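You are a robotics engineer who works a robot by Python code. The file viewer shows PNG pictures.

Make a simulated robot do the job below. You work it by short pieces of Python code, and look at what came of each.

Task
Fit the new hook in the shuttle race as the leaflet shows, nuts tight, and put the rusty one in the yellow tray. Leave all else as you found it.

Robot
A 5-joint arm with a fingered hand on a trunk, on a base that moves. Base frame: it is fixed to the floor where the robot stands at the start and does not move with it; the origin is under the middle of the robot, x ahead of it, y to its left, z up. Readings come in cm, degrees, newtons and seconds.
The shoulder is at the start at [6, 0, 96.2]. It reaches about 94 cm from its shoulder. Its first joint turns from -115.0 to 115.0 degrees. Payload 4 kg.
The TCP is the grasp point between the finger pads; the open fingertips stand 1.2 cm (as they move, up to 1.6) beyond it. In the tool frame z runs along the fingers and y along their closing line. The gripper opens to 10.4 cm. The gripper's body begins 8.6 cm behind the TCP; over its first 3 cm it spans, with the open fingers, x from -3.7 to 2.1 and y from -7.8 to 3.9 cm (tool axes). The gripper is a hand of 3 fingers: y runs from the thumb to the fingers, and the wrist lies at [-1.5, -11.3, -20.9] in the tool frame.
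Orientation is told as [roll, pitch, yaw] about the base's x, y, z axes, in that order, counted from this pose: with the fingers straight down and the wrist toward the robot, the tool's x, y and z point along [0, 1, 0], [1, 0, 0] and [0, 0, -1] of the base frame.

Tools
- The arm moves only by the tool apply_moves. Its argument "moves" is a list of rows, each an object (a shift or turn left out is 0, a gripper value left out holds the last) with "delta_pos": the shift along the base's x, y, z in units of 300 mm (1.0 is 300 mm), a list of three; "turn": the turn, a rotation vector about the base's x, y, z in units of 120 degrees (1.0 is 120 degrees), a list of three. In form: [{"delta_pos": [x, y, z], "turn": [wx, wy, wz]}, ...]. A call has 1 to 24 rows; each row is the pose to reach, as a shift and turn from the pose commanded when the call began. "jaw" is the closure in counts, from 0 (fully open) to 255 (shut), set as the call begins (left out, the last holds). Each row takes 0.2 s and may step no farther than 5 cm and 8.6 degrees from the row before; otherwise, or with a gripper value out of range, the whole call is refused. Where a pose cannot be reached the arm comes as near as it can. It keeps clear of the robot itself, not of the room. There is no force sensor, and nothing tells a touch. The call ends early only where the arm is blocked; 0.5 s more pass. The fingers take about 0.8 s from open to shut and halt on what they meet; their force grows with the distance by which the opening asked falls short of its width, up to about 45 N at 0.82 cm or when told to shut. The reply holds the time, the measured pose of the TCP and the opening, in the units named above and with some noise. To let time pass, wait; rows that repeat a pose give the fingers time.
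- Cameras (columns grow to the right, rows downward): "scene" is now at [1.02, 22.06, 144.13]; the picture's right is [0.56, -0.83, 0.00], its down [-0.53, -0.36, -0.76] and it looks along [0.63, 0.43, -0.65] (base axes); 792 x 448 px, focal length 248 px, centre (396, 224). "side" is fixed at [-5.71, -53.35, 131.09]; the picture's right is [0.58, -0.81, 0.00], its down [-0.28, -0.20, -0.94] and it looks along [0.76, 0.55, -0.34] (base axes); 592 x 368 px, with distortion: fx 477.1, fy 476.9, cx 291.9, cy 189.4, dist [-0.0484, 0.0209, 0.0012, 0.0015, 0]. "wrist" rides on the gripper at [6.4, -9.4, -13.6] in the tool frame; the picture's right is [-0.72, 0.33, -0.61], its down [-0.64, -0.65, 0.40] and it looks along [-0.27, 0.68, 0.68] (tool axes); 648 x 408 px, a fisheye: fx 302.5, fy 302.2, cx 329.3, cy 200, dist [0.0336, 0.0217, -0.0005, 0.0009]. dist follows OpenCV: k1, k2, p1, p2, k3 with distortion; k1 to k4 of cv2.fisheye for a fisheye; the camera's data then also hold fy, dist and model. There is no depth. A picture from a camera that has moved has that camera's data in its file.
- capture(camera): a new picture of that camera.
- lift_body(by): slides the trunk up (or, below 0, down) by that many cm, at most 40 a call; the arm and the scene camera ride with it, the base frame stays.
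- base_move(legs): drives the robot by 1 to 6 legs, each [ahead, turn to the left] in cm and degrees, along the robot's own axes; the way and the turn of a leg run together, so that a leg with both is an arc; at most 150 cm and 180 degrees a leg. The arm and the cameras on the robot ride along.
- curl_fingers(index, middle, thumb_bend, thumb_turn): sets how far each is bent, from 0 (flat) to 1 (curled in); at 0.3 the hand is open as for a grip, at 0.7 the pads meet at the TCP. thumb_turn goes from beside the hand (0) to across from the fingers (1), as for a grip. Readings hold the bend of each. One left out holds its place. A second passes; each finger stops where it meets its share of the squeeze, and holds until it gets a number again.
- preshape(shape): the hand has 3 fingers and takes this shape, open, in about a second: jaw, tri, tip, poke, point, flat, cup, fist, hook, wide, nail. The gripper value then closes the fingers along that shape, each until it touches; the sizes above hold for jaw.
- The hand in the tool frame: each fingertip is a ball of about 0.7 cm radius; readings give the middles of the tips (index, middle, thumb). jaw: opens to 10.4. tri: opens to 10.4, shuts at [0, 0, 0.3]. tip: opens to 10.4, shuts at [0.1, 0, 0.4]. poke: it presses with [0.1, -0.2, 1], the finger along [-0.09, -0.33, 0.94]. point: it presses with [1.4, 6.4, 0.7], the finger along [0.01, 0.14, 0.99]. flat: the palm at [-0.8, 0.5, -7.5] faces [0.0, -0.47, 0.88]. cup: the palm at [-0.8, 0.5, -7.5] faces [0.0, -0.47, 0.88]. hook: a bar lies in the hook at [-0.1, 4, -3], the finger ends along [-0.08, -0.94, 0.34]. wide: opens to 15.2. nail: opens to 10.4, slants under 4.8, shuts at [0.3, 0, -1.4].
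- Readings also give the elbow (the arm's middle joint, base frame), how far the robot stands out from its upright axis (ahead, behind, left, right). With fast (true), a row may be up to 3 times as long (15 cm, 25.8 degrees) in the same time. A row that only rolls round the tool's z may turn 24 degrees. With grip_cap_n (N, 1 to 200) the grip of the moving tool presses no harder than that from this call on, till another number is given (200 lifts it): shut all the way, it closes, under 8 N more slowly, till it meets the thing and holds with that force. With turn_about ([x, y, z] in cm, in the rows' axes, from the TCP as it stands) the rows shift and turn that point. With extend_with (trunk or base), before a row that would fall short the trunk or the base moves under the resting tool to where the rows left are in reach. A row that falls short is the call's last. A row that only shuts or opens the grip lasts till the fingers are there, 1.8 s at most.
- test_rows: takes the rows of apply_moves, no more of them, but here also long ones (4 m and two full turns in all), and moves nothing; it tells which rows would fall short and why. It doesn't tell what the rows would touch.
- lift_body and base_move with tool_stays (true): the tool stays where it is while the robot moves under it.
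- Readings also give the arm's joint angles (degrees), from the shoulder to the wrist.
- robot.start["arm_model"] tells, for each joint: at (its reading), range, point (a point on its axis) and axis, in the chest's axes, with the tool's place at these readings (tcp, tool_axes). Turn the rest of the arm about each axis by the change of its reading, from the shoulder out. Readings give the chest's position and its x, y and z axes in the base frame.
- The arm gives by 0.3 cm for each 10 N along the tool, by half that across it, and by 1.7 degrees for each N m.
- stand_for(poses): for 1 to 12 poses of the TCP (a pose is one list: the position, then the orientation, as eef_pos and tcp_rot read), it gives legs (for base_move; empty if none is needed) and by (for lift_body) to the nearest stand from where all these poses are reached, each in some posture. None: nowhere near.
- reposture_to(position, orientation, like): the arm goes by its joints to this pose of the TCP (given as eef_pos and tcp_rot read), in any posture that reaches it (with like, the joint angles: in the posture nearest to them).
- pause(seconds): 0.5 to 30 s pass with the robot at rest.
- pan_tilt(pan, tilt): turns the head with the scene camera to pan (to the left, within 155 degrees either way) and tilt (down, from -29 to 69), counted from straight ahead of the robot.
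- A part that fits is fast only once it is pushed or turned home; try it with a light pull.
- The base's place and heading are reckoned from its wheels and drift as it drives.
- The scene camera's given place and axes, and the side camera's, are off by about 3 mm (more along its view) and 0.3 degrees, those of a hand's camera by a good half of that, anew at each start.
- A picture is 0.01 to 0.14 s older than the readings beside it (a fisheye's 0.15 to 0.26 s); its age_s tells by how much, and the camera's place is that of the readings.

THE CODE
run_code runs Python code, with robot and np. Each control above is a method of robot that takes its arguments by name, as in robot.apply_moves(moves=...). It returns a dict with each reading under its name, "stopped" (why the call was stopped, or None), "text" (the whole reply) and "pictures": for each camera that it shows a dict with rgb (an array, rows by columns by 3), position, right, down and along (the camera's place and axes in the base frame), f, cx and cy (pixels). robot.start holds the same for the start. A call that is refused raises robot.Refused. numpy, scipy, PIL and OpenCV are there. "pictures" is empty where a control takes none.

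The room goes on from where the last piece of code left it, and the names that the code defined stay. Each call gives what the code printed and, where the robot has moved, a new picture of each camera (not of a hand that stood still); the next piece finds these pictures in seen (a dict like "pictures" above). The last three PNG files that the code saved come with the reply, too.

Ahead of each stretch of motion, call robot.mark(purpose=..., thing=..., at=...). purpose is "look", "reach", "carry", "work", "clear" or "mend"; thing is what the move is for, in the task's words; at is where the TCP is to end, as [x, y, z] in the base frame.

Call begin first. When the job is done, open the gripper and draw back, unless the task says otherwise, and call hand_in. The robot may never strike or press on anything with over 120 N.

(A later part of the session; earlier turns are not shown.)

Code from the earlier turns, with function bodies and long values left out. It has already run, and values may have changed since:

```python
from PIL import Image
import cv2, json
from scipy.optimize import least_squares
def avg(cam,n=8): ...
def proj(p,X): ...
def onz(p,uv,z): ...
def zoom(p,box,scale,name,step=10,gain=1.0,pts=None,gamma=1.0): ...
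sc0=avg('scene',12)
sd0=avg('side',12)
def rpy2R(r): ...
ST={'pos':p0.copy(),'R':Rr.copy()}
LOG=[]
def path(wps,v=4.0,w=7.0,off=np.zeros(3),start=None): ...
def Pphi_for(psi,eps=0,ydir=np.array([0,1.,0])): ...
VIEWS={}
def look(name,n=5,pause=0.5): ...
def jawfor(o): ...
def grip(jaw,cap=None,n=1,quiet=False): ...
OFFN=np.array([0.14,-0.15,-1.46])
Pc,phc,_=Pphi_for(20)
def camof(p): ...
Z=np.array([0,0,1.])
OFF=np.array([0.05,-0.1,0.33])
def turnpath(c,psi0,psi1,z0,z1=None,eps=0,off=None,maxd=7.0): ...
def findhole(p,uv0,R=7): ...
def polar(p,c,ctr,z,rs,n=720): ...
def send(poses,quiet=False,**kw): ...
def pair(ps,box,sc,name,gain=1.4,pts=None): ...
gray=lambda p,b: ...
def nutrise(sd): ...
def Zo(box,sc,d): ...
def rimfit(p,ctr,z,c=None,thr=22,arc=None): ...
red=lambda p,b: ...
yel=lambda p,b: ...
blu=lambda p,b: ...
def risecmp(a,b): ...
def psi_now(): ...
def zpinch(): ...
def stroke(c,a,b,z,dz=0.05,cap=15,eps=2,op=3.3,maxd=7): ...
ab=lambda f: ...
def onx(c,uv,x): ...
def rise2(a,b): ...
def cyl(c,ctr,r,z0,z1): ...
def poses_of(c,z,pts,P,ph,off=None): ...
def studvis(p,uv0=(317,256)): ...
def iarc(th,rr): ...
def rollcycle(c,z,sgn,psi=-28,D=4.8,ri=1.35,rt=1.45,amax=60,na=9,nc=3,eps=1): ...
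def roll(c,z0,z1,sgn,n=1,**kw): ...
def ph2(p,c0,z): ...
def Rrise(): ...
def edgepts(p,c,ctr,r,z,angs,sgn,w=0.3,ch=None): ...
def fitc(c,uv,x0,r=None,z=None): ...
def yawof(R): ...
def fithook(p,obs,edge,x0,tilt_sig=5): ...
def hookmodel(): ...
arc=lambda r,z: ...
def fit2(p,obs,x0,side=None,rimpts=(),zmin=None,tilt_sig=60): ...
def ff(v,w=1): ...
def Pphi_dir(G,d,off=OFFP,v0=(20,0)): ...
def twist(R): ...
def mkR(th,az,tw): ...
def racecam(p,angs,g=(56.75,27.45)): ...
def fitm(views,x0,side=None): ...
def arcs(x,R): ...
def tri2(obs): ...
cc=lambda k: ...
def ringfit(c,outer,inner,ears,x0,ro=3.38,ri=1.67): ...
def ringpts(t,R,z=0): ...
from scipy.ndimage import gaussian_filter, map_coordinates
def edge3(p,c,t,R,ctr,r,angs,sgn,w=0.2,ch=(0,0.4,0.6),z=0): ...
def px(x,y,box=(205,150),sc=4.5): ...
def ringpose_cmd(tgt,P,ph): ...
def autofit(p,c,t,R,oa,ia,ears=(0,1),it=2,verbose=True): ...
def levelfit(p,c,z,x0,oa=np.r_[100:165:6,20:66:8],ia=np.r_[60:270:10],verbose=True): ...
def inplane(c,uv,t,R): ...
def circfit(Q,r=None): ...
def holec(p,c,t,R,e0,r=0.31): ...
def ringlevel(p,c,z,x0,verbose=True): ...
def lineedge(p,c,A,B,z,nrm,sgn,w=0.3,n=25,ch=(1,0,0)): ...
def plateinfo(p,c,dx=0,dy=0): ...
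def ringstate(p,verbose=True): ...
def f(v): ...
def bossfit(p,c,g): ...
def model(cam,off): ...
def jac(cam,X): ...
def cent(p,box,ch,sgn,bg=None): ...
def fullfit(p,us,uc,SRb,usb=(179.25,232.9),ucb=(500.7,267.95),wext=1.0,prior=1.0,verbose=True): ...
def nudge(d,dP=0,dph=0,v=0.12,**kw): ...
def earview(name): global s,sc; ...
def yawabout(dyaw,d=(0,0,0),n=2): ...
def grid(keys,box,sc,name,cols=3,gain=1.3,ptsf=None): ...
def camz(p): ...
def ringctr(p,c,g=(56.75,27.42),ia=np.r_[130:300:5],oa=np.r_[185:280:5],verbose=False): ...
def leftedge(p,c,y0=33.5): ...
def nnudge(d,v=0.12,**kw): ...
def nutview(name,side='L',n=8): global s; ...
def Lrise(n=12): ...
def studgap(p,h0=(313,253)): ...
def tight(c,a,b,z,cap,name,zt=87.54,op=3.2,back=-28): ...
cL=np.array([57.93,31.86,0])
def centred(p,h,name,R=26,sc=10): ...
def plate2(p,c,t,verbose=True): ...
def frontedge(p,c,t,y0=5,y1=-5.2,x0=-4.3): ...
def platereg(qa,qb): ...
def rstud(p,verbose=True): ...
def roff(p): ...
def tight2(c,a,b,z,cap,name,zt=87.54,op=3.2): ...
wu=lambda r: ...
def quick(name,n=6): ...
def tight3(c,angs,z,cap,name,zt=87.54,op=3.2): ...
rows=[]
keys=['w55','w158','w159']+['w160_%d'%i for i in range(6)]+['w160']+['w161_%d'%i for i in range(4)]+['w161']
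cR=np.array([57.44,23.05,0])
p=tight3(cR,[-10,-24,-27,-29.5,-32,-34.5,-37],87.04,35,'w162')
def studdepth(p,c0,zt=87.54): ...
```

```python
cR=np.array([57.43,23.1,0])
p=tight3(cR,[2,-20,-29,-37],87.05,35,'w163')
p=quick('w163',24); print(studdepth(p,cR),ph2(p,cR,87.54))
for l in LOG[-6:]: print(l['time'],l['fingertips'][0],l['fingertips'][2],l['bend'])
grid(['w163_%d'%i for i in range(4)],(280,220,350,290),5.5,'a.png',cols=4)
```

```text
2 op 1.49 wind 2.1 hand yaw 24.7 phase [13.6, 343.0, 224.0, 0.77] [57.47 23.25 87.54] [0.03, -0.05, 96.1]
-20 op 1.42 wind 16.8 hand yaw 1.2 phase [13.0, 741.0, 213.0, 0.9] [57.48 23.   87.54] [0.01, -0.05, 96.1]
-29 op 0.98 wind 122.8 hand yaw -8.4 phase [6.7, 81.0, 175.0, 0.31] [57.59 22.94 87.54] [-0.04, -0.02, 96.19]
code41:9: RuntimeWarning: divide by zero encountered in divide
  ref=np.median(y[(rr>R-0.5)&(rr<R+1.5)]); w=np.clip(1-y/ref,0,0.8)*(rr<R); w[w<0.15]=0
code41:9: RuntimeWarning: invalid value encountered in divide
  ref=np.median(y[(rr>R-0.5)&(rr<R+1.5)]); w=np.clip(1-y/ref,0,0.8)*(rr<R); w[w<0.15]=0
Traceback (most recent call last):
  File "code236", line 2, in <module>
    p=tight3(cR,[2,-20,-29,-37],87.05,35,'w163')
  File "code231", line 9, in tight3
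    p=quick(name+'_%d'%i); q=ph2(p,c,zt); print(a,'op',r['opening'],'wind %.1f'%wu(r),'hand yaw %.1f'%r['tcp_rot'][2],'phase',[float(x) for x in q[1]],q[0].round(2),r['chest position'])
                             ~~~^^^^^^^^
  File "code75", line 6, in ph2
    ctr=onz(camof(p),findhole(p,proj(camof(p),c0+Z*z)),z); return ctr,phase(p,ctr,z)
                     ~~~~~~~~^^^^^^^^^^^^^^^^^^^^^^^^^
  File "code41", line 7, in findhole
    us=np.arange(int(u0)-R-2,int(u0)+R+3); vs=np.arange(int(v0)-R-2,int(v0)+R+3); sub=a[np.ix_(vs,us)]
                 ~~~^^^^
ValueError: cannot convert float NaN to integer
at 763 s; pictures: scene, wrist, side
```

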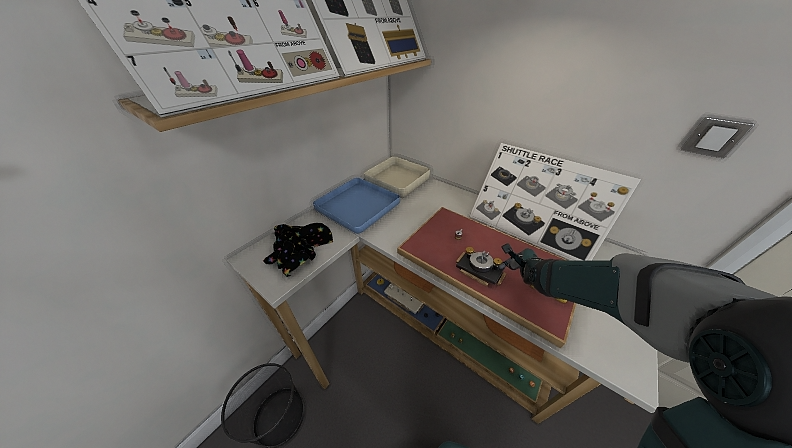

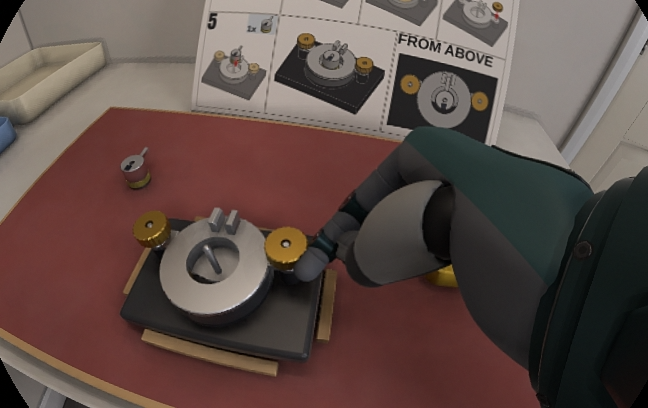

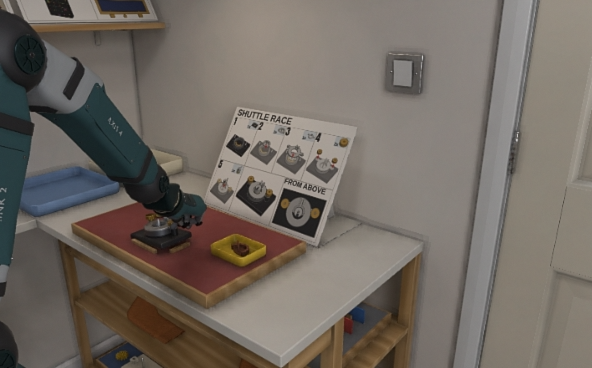

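```python
print(ST['r']['text'])
for l in LOG[-5:]: print(l['time'],l['eef_pos'],l['fingertips'][0],l['fingertips'][2],l['bend'])
p=quick('w164',12); s=avg('side',16); sc=avg('scene',16)
ims=[]
for q in(sd0,s):
    zoom(q,(125,200,215,265),8.5,'/tmp/_t.png',gain=1.0,gamma=0.7); ims.append(np.array(Image.open('/tmp/_t.png')))
Image.fromarray(np.hstack(ims)).save('a.png')
pair([VIEWS['w162'],p],(110,190,370,390),3,'b.png',gain=1.4)
ims=[]
for q in(sc0,sc):
    zoom(q,(390,195,590,355),3.9,'/tmp/_t.png',gain=1.0); ims.append(np.array(Image.open('/tmp/_t.png')))
Image.fromarray(np.hstack(ims)).save('c.png')
```

```text
time: 763.0
eef_pos: [57.56, 22.96, 86.97]
tcp_rot: [33.9, 1.0, -16.8]
opening: 0.16
shape: tip
bend: [0.78, 0.97, 0.81, 1.0]
fingertips: [[0.47, -1.6, -0.66], [-0.96, -0.02, -5.27], [-0.34, 1.66, -0.8]]
joint angles: [-20.2, 16.5, 0.0, 121.6, 0.0, -5.8, 48.9]
elbow: [18.37, 4.55, 127.56]
joints allow a turn about the tool's z of: [0.0, 0.0]
trunk travel left (down, up): [-47.5, 51.5]
robot x, y, heading: [0.05, -0.16, 0.2]
stands out: [61.1, 28.6, 32.6, 32.6]
chest position: [0.06, 0.07, 96.24]
chest axes: [[1.0, 0.0011, -0.0005], [-0.0011, 1.0, -0.0002], [0.0005, 0.0002, 1.0]]
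head pan, tilt: [34.2, 40.3]
757.3 [57.65, 23.15, 87.32] [0.04, 2.38, 0.39] [0.03, -2.43, 0.21] [0.56, 0.93, 0.57, 1.0]
758.8 [57.79, 23.1, 87.19] [0.03, 1.47, 0.46] [-0.08, -1.53, 0.18] [0.64, 0.97, 0.63, 1.0]
760.5 [57.66, 23.07, 87.28] [0.07, 1.48, 0.36] [-0.79, -1.37, 0.06] [0.64, 1.0, 0.63, 1.0]
761.6 [57.58, 22.71, 87.18] [0.26, 0.09, -0.06] [-0.36, 0.49, -0.54] [0.73, 1.0, 0.69, 1.0]
763.0 [57.56, 22.96, 86.97] [0.47, -1.6, -0.66] [-0.34, 1.66, -0.8] [0.78, 0.97, 0.81, 1.0]
at 763 s; pictures: b.png, _t.png, c.png
```

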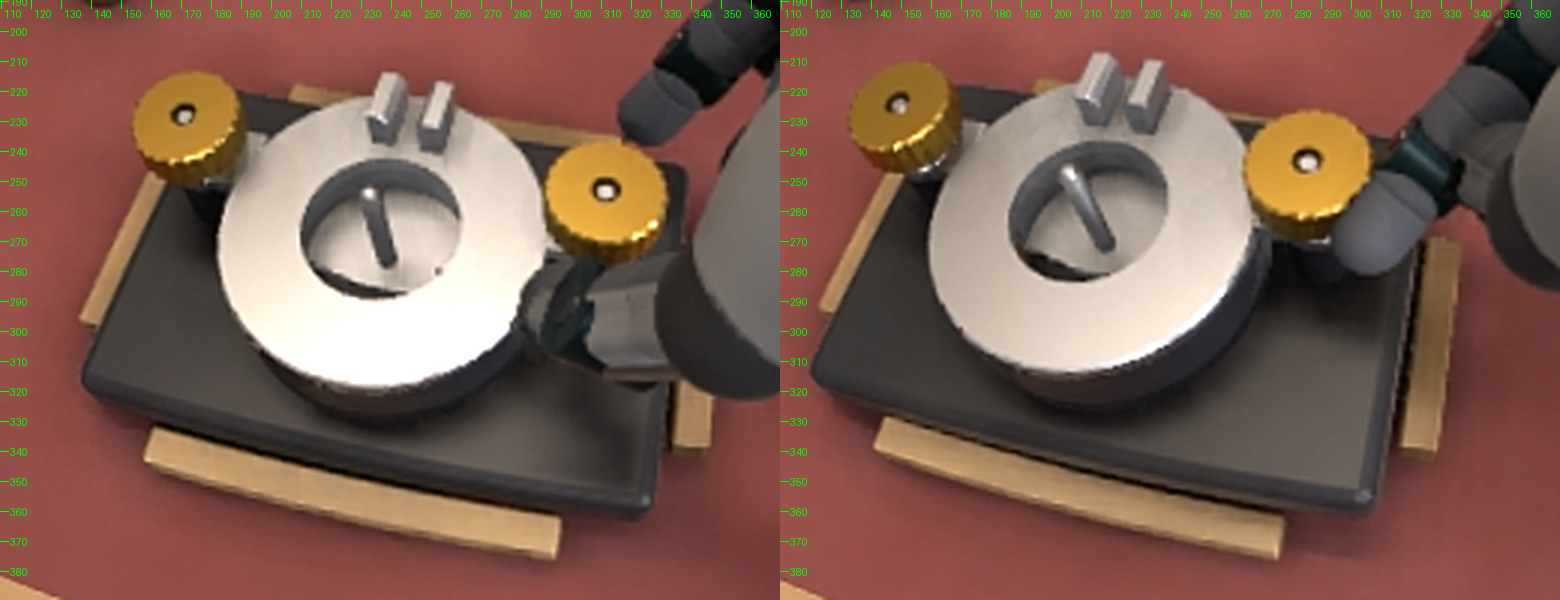

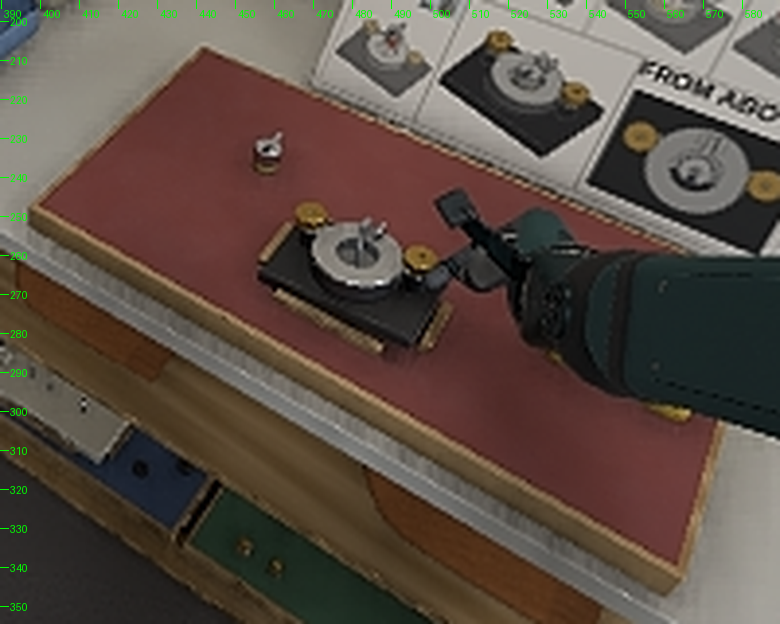

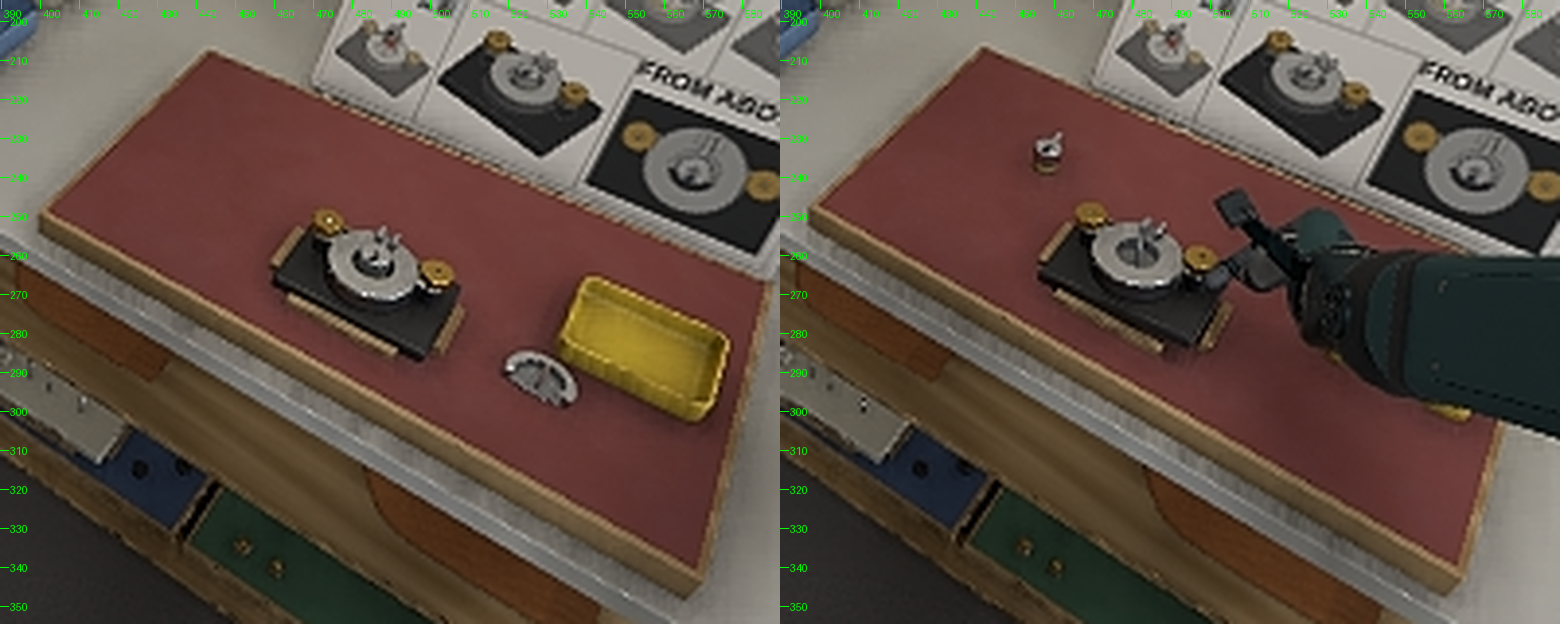

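```python
r=ST['r']; Rm=rpy2R(r['tcp_rot']); print(Rm)
for f_ in r['fingertips']: print('tip',np.array(r['eef_pos'])+Rm@np.array(f_))
c=camz(p)
hR=findhole(p,(286,243)); hL=findhole(p,(150,224),6); print(hR,hL)
ims=[]
for q in(sd0,s):
    zoom(q,(128,203,208,258),9.5,'/tmp/_t.png',gain=1.0,gamma=0.7); ims.append(np.array(Image.open('/tmp/_t.png')))
Image.fromarray(np.hstack(ims)).save('a.png')
for z in(87.54,88,88.4): print(z,onz(c,hR,z),onz(c,hL,z))
zoom(p,(250,190,380,310),7,'b.png',gain=1.5)
```

```text
[[ 0.249  0.957  0.147]
 [ 0.792 -0.289  0.538]
 [ 0.558 -0.017 -0.83 ]]
tip [56.048 23.439 87.808]
tip [56.525 19.37  90.808]
tip [58.946 21.781 87.415]
[285.347 243.02 ] [148.771 223.903]
87.54 [57.643 24.664 87.54 ] [57.745 33.295 87.54 ]
88 [57.329 24.617 88.   ] [57.427 32.967 88.   ]
88.4 [57.055 24.576 88.4  ] [57.151 32.683 88.4  ]
at 763 s; pictures: _t.png, a.png, b.png
```

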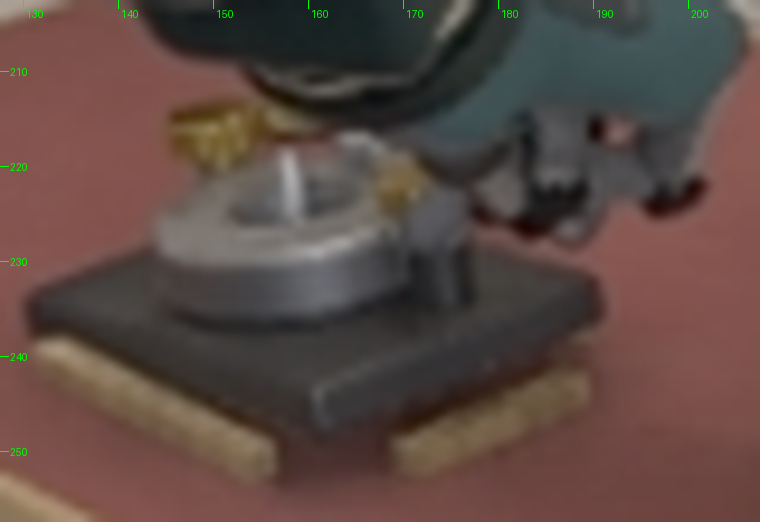

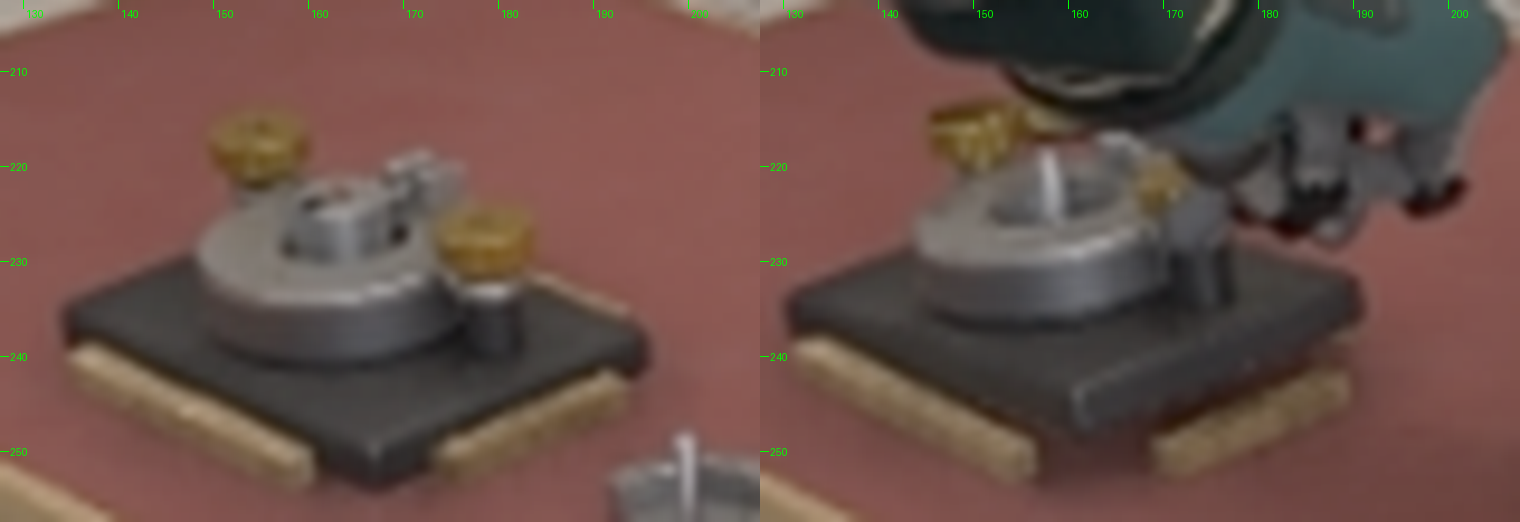

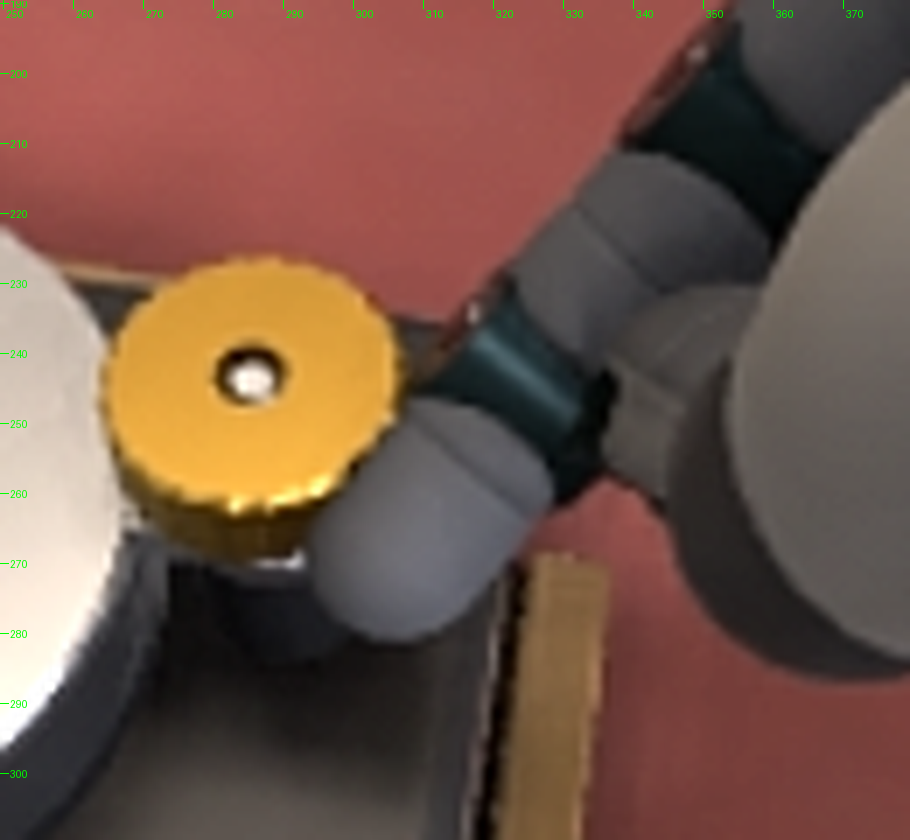

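```python
cur=ST['pos']+ST['R']@OFF
robot.mark(purpose='mend',thing='shuttle race',at=(cur+np.array([0,-2,-0.5])).round(1).tolist())
r=send(path([(cur+np.array([0,-0.5,-0.6]),None,None,0.12),(cur+np.array([0,-1.0,-0.7]),None,None,0.15),(cur+np.array([0,-1.9,-0.5]),None,None,0.4)],off=OFF))
p=look('w165',10,0.5); s=avg('side',12)
ims=[]
for q in(sd0,s):
    zoom(q,(128,203,208,258),9.5,'/tmp/_t.png',gain=1.0,gamma=0.7); ims.append(np.array(Image.open('/tmp/_t.png')))
Image.fromarray(np.hstack(ims)).save('a.png')
pair([VIEWS['w162'],p],(90,180,370,390),2.8,'b.png',gain=1.4)
```

```text
{'stopped': None, 'time': 766.5, 'eef_pos': [57.63, 21.08, 86.69], 'tcp_rot': [34.0, 0.9, -18.6], 'opening': 0.0, 'bend': [0.81, 0.96, 0.92, 1.0], 'fingertips': [[0.76, -2.4, -1.27], [-0.89, 0.33, -5.33], [-0.03, 2.1, -1.03]], 'joint angles': [-18.4, 16.0, 0.0, 123.0, 0.0, -6.9, 48.9], 'chest position': [0.02, 0.06, 96.24]}
 err pos [ 0.173  0.127 -0.104] rot [ 0.122 -0.147 -0.064]
{'stopped': None, 'time': 767.0, 'eef_pos': [57.64, 21.09, 86.7], 'tcp_rot': [34.0, 0.8, -18.6], 'opening': 0.0, 'bend': [0.81, 0.96, 0.92, 1.0], 'fingertips': [[0.76, -2.4, -1.27], [-0.89, 0.33, -5.33], [-0.03, 2.1, -1.03]], 'joint angles': [-18.5, 16.0, 0.0, 123.0, 0.0, -6.9, 48.8], 'chest position': [0.02, 0.06, 96.24]}
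 err pos [ 0.183  0.137 -0.094] rot [ 0.091 -0.241 -0.064]
 cam in cmd tool [  6.688  -9.229 -13.451]
at 767 s; pictures: scene, wrist, side, a.png, _t.png, b.png
```

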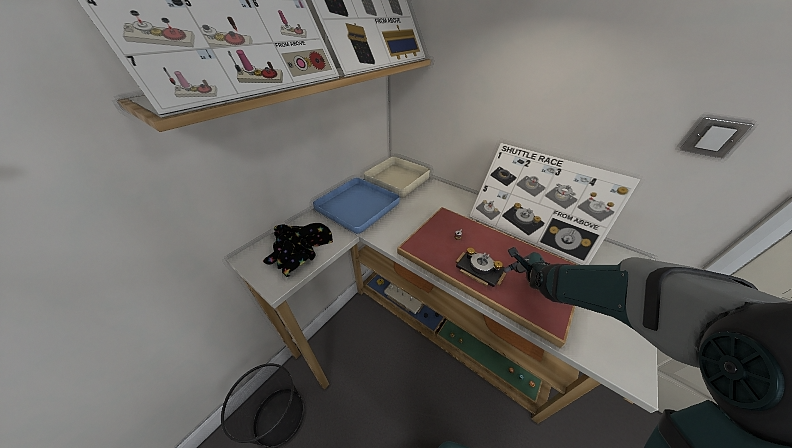

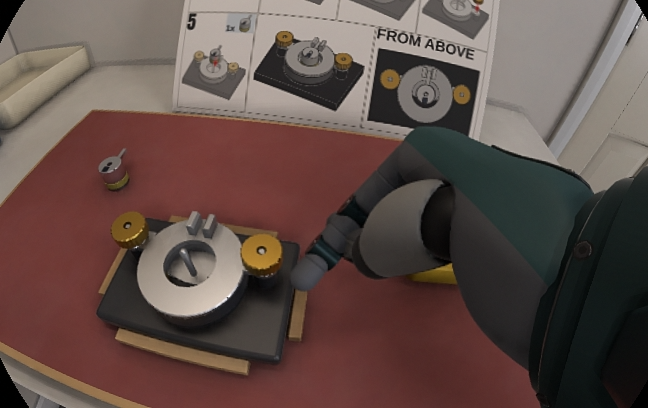

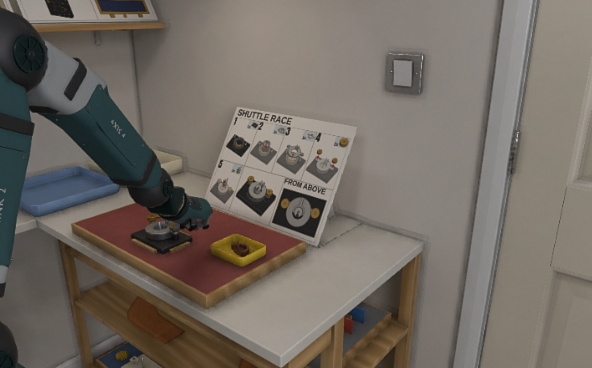

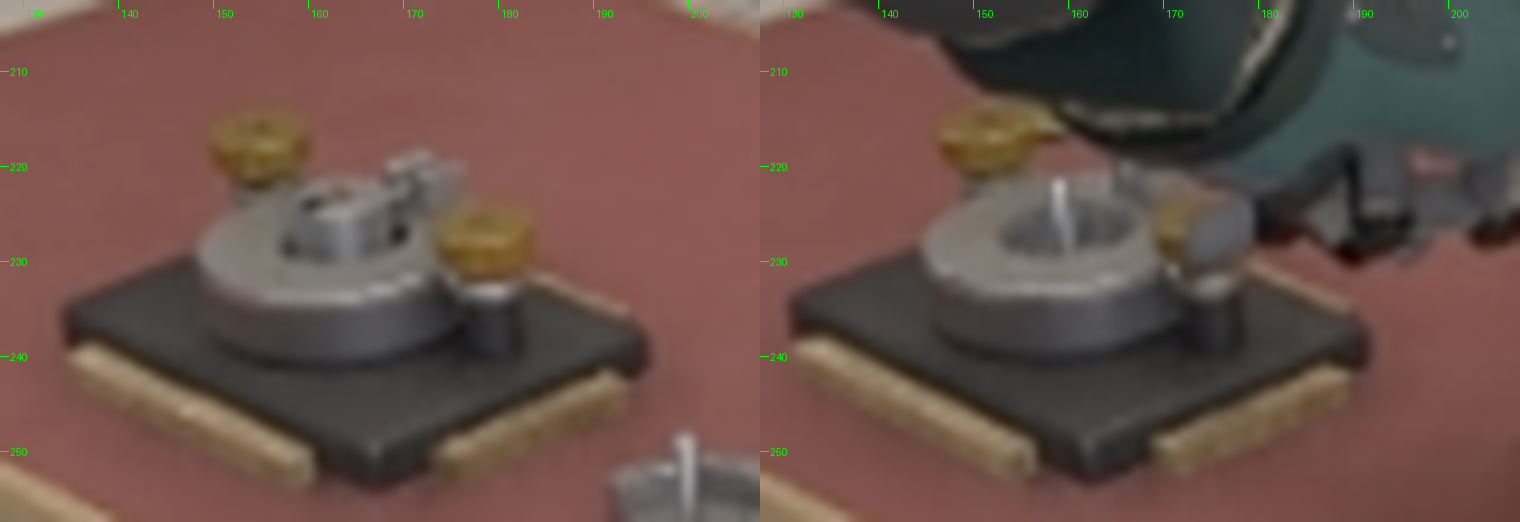

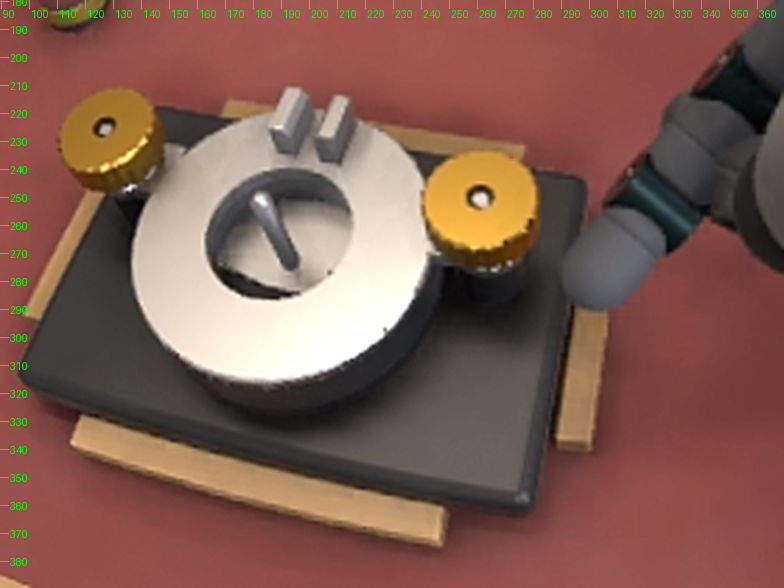

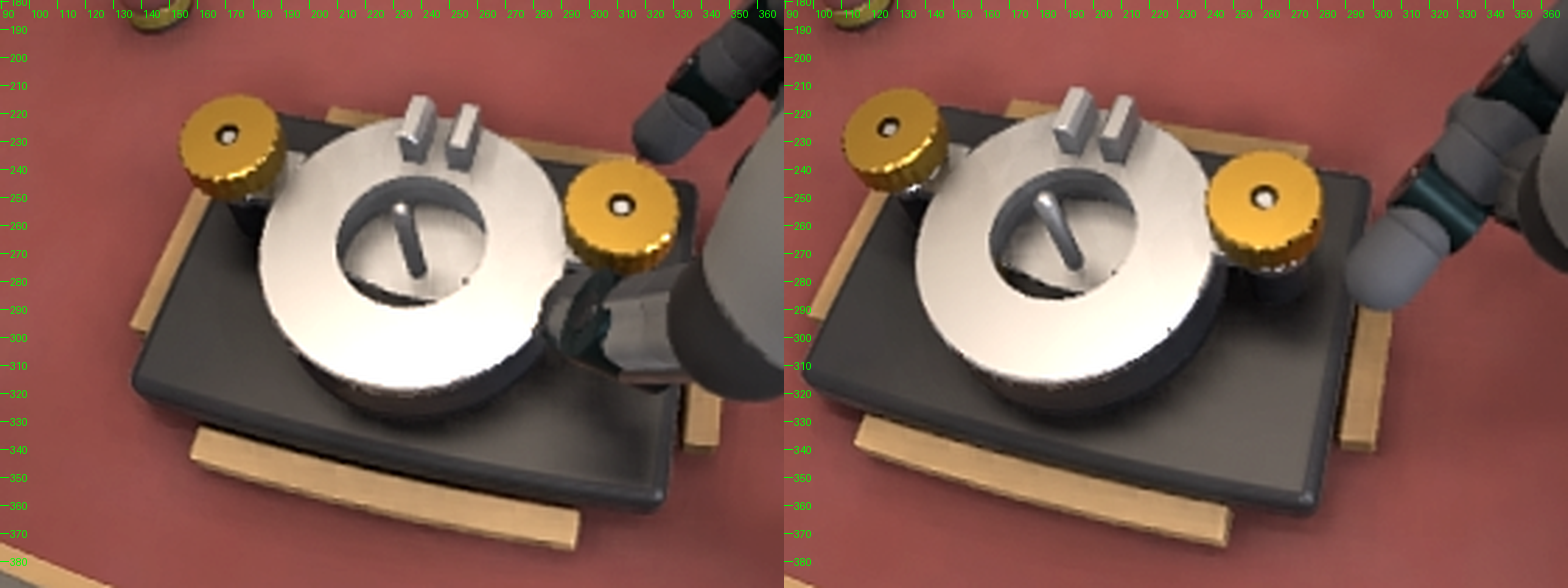

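```python
p=quick('w165',24); c=camz(p)
hR=findhole(p,(261,250)); hL=findhole(p,(127,226),6); cR2=onz(c,hR,87.54); cL2=onz(c,hL,87.54); print(cR2,cL2,'yaw',np.degrees(np.arctan2(*(cL2-cR2)[1::-1]))-90)
cRc=onz(camof(p),hR,87.54)*[1,1,0]
print('R',studdepth(p,cRc),ph2(p,cRc,87.54))
q=VIEWS['w162']; cq=camz(q); a=onz(cq,findhole(q,(311,253)),87.54); b=onz(cq,findhole(q,(172,228),6),87.54); print(a,b,'yaw',np.degrees(np.arctan2(*(b-a)[1::-1]))-90)
for k in('w163_0','w163_1'): print(k,studdepth(VIEWS[k],cR))
grid(['w163_0','w163_1','w163_2'],(260,215,350,295),5.5,'a.png',cols=3)
```

```text
[56.916 24.011 87.54 ] [57.603 32.661 87.54 ] yaw -4.540662454445808
R depth 0.100 perp px -0.21 rh 0.271 rs 0.171 |jz| 10.1 res 6.6 (array([56.984, 24.029, 87.54 ]), (np.float64(14.4), 835, 302, np.float64(1.0)))
[57.27  23.083 87.54 ] [57.83  31.751 87.54 ] yaw -3.692645254896604
w163_0 depth 0.152 perp px -0.17 rh 0.285 rs 0.180 |jz| 11.3 res 7.0
w163_1 depth 0.082 perp px -0.16 rh 0.263 rs 0.169 |jz| 9.5 res 6.5
at 767 s; pictures: _t.png, a.png
```

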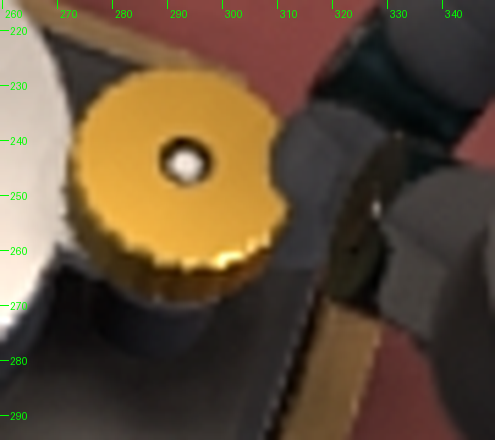

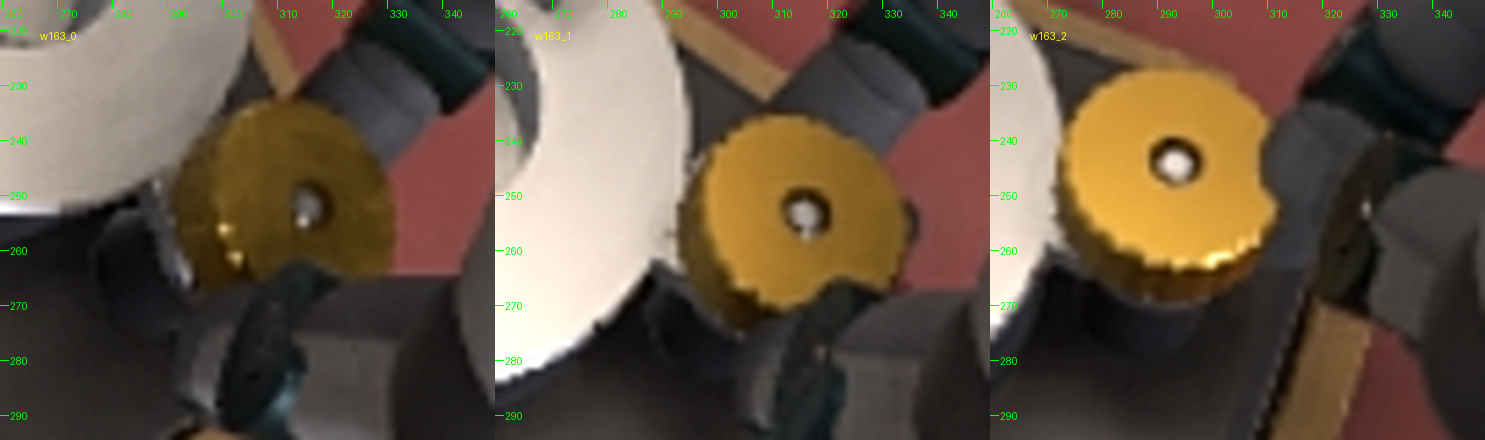

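```python
cR=np.array([56.97,24.02,0])
robot.mark(purpose='mend',thing='right nut',at=[57.0,23.9,87.3])
cur=ST['pos']+ST['R']@OFF
P1,ph1,_=Pphi_for(-30,1); P2,ph2_,_=Pphi_for(-14,1)
r=send(path([(cur+np.array([-0.1,0,0.5]),None,None,0.15)],off=OFF),jaw=jawfor(3.5),grip_cap_n=15)
assert r['opening']>3.0
r=send(path([(np.array([56.85,22.3,88.4]),P1,ph1,0.8),(cR+Z*88.5,P2,ph2_,0.8),(cR+Z*87.5,P2,ph2_,0.5),(cR+Z*87.08,P2,ph2_,0.25)],off=OFF),quiet=True)
p=look('w166',8,0.5); print(ph2(p,cR,87.54),studdepth(p,cR))
grid(['w166'],(280,220,350,290),8,'a.png',cols=1)
```

```text
{'stopped': None, 'time': 768.1, 'eef_pos': [57.6, 21.06, 87.34], 'tcp_rot': [34.0, 0.8, -18.6], 'opening': 3.5, 'bend': [0.56, 0.93, 0.56, 1.0], 'fingertips': [[0.03, 2.35, 0.43], [-0.89, -0.28, -4.67], [0.0, -2.55, 0.26]], 'joint angles': [-18.4, 15.3, 0.0, 123.1, 0.0, -6.2, 48.8], 'chest position': [0.02, 0.06, 96.24]}
 err pos [0.243 0.107 0.046] rot [ 0.091 -0.241 -0.096]
{'stopped': None, 'time': 771.1, 'eef_pos': [57.36, 24.1, 87.36], 'tcp_rot': [10.6, 0.7, 8.6], 'opening': 3.6, 'bend': [0.56, 0.93, 0.56, 1.0], 'fingertips': [[0.03, 2.35, 0.43], [-0.89, -0.28, -4.67], [0.0, -2.55, 0.26]], 'joint angles': [-22.6, 19.0, 0.0, 109.7, 0.0, 13.9, 17.6], 'chest position': [0.02, 0.06, 96.24]}
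 err pos [ 0.269  0.173 -0.033] rot [ 0.067 -0.293 -0.007]
 cam in cmd tool [  6.433  -9.171 -13.528]
(array([56.972, 24.041, 87.54 ]), (np.float64(13.4), 688, 305, np.float64(1.0))) depth 0.101 perp px 0.04 rh 0.266 rs 0.168 |jz| 9.9 res 4.1
at 771 s; pictures: scene, wrist, side, _t.png, a.png
```

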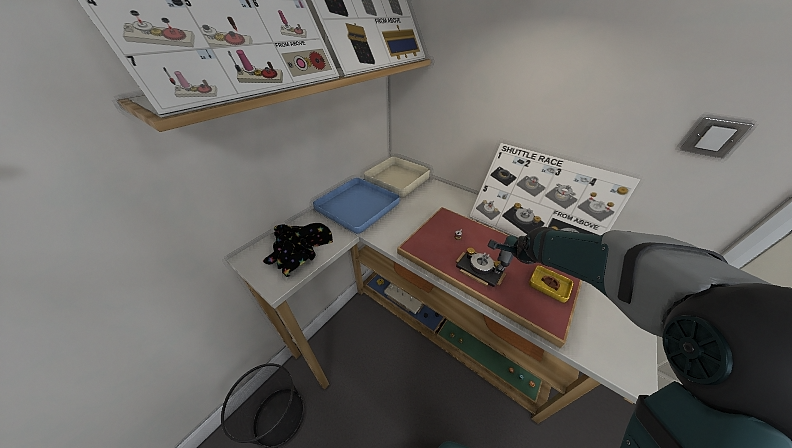

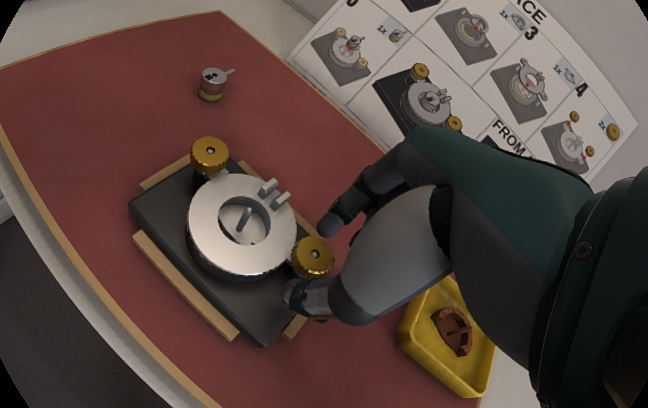

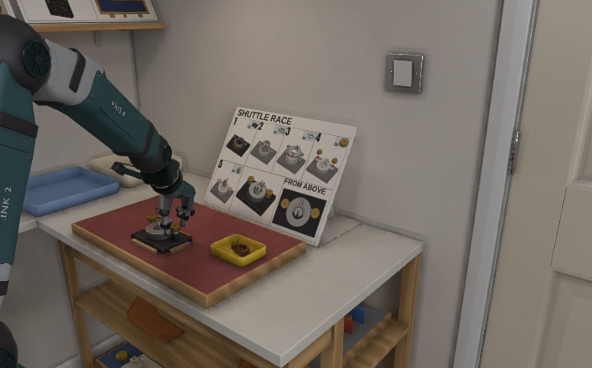

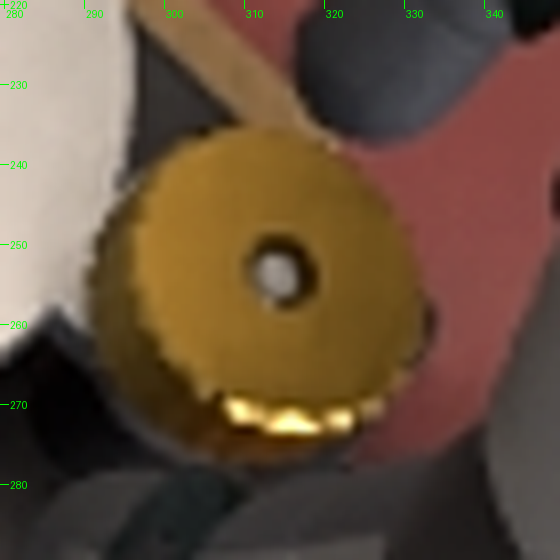

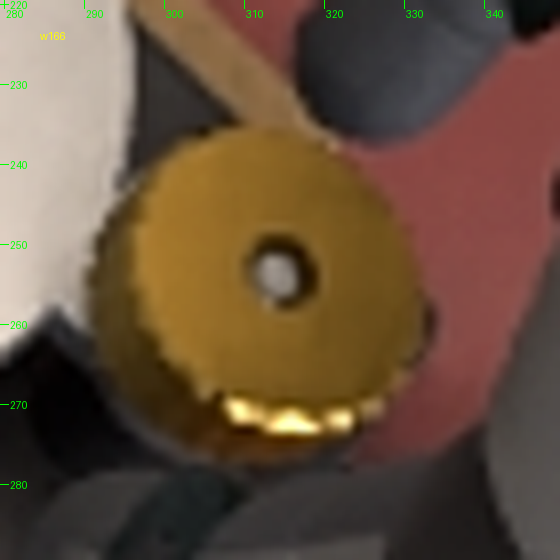

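```python
def tight4(c,angs,z,cap,name,zt=87.54,op=3.3,wind=True):
    if wind: send(turnpath(c,psi_now(),angs[0],zpinch(),z,eps=1,maxd=8.3),jaw=jawfor(op),quiet=True)
    r=grip(255,cap,n=2,quiet=True)
    for i,a in enumerate(angs):
        if i: r=send(turnpath(c,angs[i-1],a,z,z,eps=1,maxd=5),quiet=True)
        p=quick(name+'_%d'%i)
        try: q=ph2(p,c,zt); print(a,'op',r['opening'],'wind %.1f'%wu(r),r['fingertips'][0],r['fingertips'][2],'phase',[float(x) for x in q[1]],q[0].round(2))
        except Exception as e: print(e)
        if abs(wu(r))>13.5: print('stop'); break
    grip(jawfor(op),cap,n=2,quiet=True)
    p=quick(name,16); print('open',ph2(p,c,zt),studdepth(p,c)); return p
robot.mark(purpose='work',thing='right nut',at=[57.0,23.9,87.3])
p=tight4(cR,[-14,-22,-29,-35],87.08,16,'w167',wind=False)
grid(['w167_0','w167_1','w167_2','w167'],(280,220,350,290),5.5,'a.png',cols=4)
```

```text
-14 op 1.92 wind 2.5 [0.08, 1.47, 0.35] [-0.06, -1.69, 0.18] phase [0.4, 371.0, 147.0, 0.82] [56.97 24.02 87.54]
-22 op 1.83 wind 0.5 [0.0, 1.59, 0.38] [-0.03, -1.66, 0.15] phase [13.6, 691.0, 219.0, 0.92] [57.02 23.98 87.54]
-29 op 1.83 wind 3.2 [0.0, 1.59, 0.38] [-0.18, -1.65, 0.14] phase [11.7, 854.0, 235.0, 1.0] [57.05 24.1  87.54]
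-35 op 1.83 wind 4.0 [0.04, 1.5, 0.41] [-0.18, -1.65, 0.14] phase [12.5, 598.0, 207.0, 1.0] [57.06 24.2  87.54]
open (array([57.022, 24.13 , 87.54 ]), (np.float64(13.2), 983, 270, np.float64(1.0))) depth 0.076 perp px 0.05 rh 0.282 rs 0.150 |jz| 9.4 res 6.1
at 777 s; pictures: scene, wrist, side, _t.png, a.png
```

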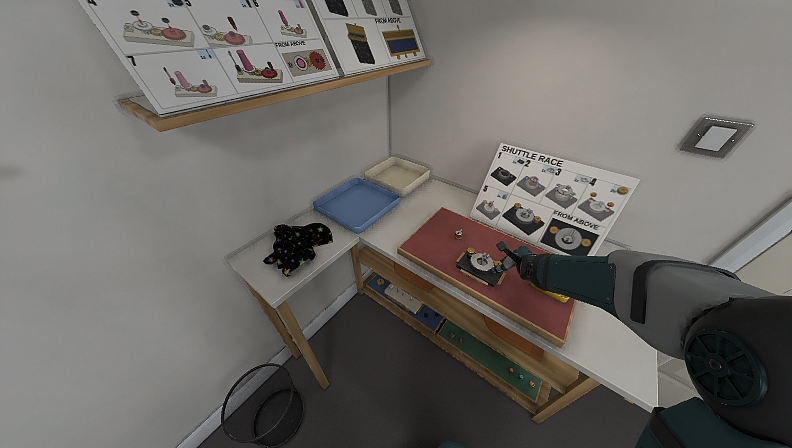

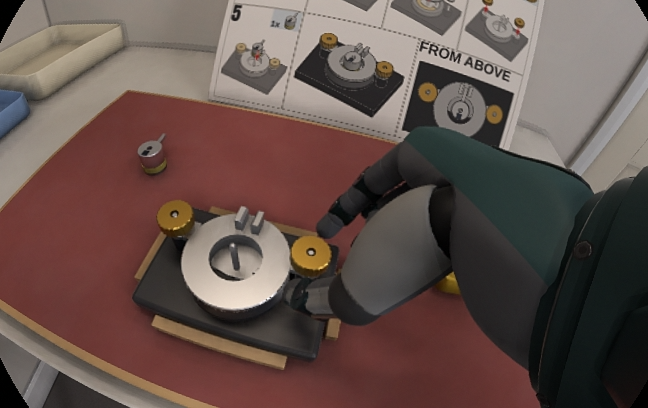

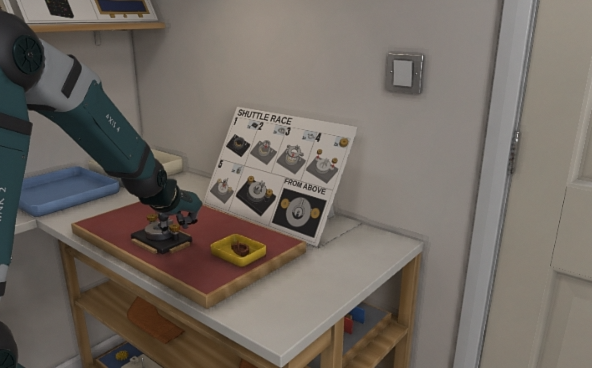

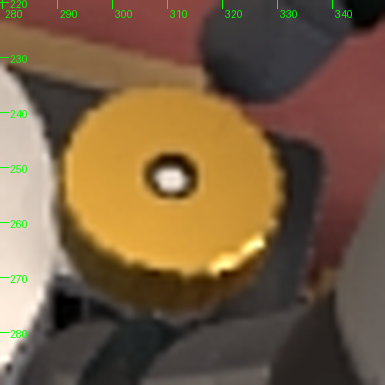

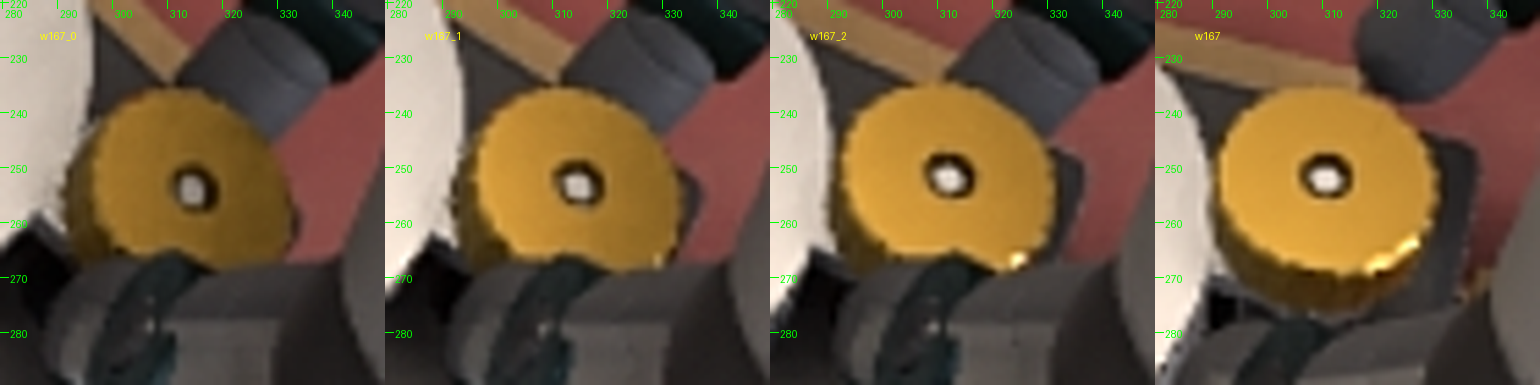

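```python
for l in LOG:
    if l['time']<36: print(l['time'],l['shape'],l['eef_pos'],l['tcp_rot'],'op',l['opening'],l['fingertips'][0],l['fingertips'][2])
ks=[k for k in VIEWS if k[1:].isdigit() and int(k[1:])<=15 and 'cmd' in VIEWS[k]]
for k in ks: q=VIEWS[k]; print(k,q['r']['time'],q['r']['shape'],q['cmd'][0].round(2),'err',(np.array(q['r']['eef_pos'])-q['cmd'][0]).round(2),'ball',(q['cmd'][0]+q['cmd'][1]@OFFN).round(2),q['r']['opening'])
print(Pc,phc)
grid(ks[-9:],(275,195,375,295),5,'a.png',cols=3)
```

```text
3.0 jaw [55.9, 12.98, 91.37] [-0.1, 0.2, 13.0] op 10.35 [0.55, 5.83, 0.36] [-0.02, -5.91, 0.22]
5.1 tip [56.85, 23.73, 92.04] [-0.1, -0.1, 23.7] op 5.07 [0.03, 2.92, 0.49] [-0.01, -3.42, 0.36]
7.1 tip [57.21, 28.19, 89.65] [-17.9, 0.1, 51.3] op 3.01 [-0.02, 2.51, 0.38] [-0.02, -2.52, 0.35]
8.6 tip [57.08, 27.84, 87.47] [-17.7, -0.3, 50.9] op 3.31 [-0.04, 2.38, 0.45] [-0.05, -2.55, 0.27]
9.8 tip [57.16, 28.03, 87.5] [-17.7, -0.1, 50.9] op 3.59 [-0.13, 2.57, 0.41] [0.2, -2.52, 0.11]
10.5 tip [57.14, 28.01, 87.55] [-17.7, -0.1, 50.9] op 2.05 [0.08, 1.79, 0.35] [0.09, -1.98, 0.28]
12.9 tip [57.02, 28.02, 91.14] [-17.7, -0.1, 50.9] op 0.0 [0.25, 0.45, 0.32] [-0.01, -0.82, 0.25]
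15.5 nail [57.08, 27.79, 90.55] [-17.7, -0.1, 50.9] op 4.0 [0.18, 2.47, -1.39] [0.11, -2.74, -1.56]
17.7 nail [57.62, 27.58, 85.7] [-16.1, -0.1, 48.2] op 3.34 [0.17, 2.36, -1.38] [0.24, -2.49, -1.48]
18.6 nail [57.61, 27.57, 85.66] [-16.1, -0.2, 48.2] op 3.39 [0.17, 2.36, -1.38] [0.24, -2.49, -1.48]
19.8 nail [57.51, 27.41, 85.81] [-16.0, -0.1, 48.2] op 3.33 [0.17, 2.36, -1.38] [0.24, -2.49, -1.48]
21.3 nail [57.5, 27.41, 85.69] [-16.1, 0.1, 48.3] op 1.75 [0.34, 1.5, -1.41] [0.18, -1.83, -1.54]
22.9 nail [57.57, 27.38, 86.37] [-16.0, 0.1, 48.3] op 1.39 [0.34, 1.4, -1.33] [0.2, -1.7, -1.47]
24.4 nail [57.64, 27.39, 87.18] [-16.1, 0.1, 48.3] op 1.37 [0.41, 1.38, -1.26] [0.2, -1.7, -1.47]
28.6 nail [66.63, 38.93, 84.21] [-15.9, -0.1, 52.7] op 1.37 [0.24, 1.38, -1.28] [0.2, -1.7, -1.47]
30.1 nail [66.69, 39.07, 83.72] [-15.9, -0.2, 52.7] op 1.59 [0.28, 1.4, -1.34] [0.21, -1.72, -1.53]
31.0 nail [66.64, 38.97, 83.69] [-15.9, -0.1, 52.7] op 1.44 [0.39, 1.46, -1.34] [0.25, -1.68, -1.4]
32.4 nail [66.65, 38.96, 83.65] [-15.9, -0.1, 52.7] op 3.58 [0.09, 2.51, -1.41] [0.08, -2.66, -1.54]
33.9 nail [65.67, 37.79, 89.02] [-16.0, -0.1, 52.6] op 3.58 [0.09, 2.51, -1.41] [0.08, -2.66, -1.54]
w3 7.6 tip [57.04 28.11 89.65] err [ 0.15  0.12 -0.01] ball [56.5  28.35 91.  ] 3.29
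w1 3.0 jaw [55.87 12.88 91.5 ] err [ 0.03  0.1  -0.13] ball [55.69 12.98 92.96] 10.35
w4 9.1 tip [57.02 27.73 87.25] err [0.07 0.12 0.22] ball [56.48 27.98 88.6 ] 3.31
w5 11.0 tip [56.92 27.75 87.45] err [0.24 0.3  0.07] ball [56.38 28.   88.8 ] 1.92
w6 13.4 tip [56.97 27.8  91.25] err [ 0.05  0.22 -0.14] ball [56.43 28.05 92.6 ] 0.0
w7 16.1 nail [56.94 27.76 90.55] err [ 0.15  0.04 -0.02] ball [56.4  28.01 91.9 ] 3.51
w8 18.2 nail [57.5  27.3  85.68] err [0.13 0.3  0.01] ball [57.   27.55 87.05] 3.34
w9 19.1 nail [57.5  27.27 85.46] err [0.09 0.21 0.31] ball [57.   27.52 86.83] 3.42
w10 21.8 nail [57.46 27.29 85.65] err [0.04 0.11 0.04] ball [56.96 27.54 87.02] 1.73
w11 23.4 nail [57.46 27.29 86.45] err [ 0.12  0.08 -0.08] ball [56.96 27.54 87.82] 1.39
w12 24.9 nail [57.46 27.29 87.25] err [ 0.19  0.1  -0.07] ball [56.96 27.54 88.62] 1.37
w13 29.1 nail [66.52 38.8  84.43] err [ 0.11  0.14 -0.2 ] ball [66.  39.  85.8] 1.58
w14 30.6 nail [66.52 38.8  83.53] err [0.18 0.28 0.24] ball [66.  39.  84.9] 1.49
w15 34.4 nail [65.52 37.79 89.13] err [ 0.14 -0.   -0.12] ball [65.  38.  90.5] 3.58
39.822580629319106 -25.35643810625051
at 777 s; pictures: _t.png, a.png
```

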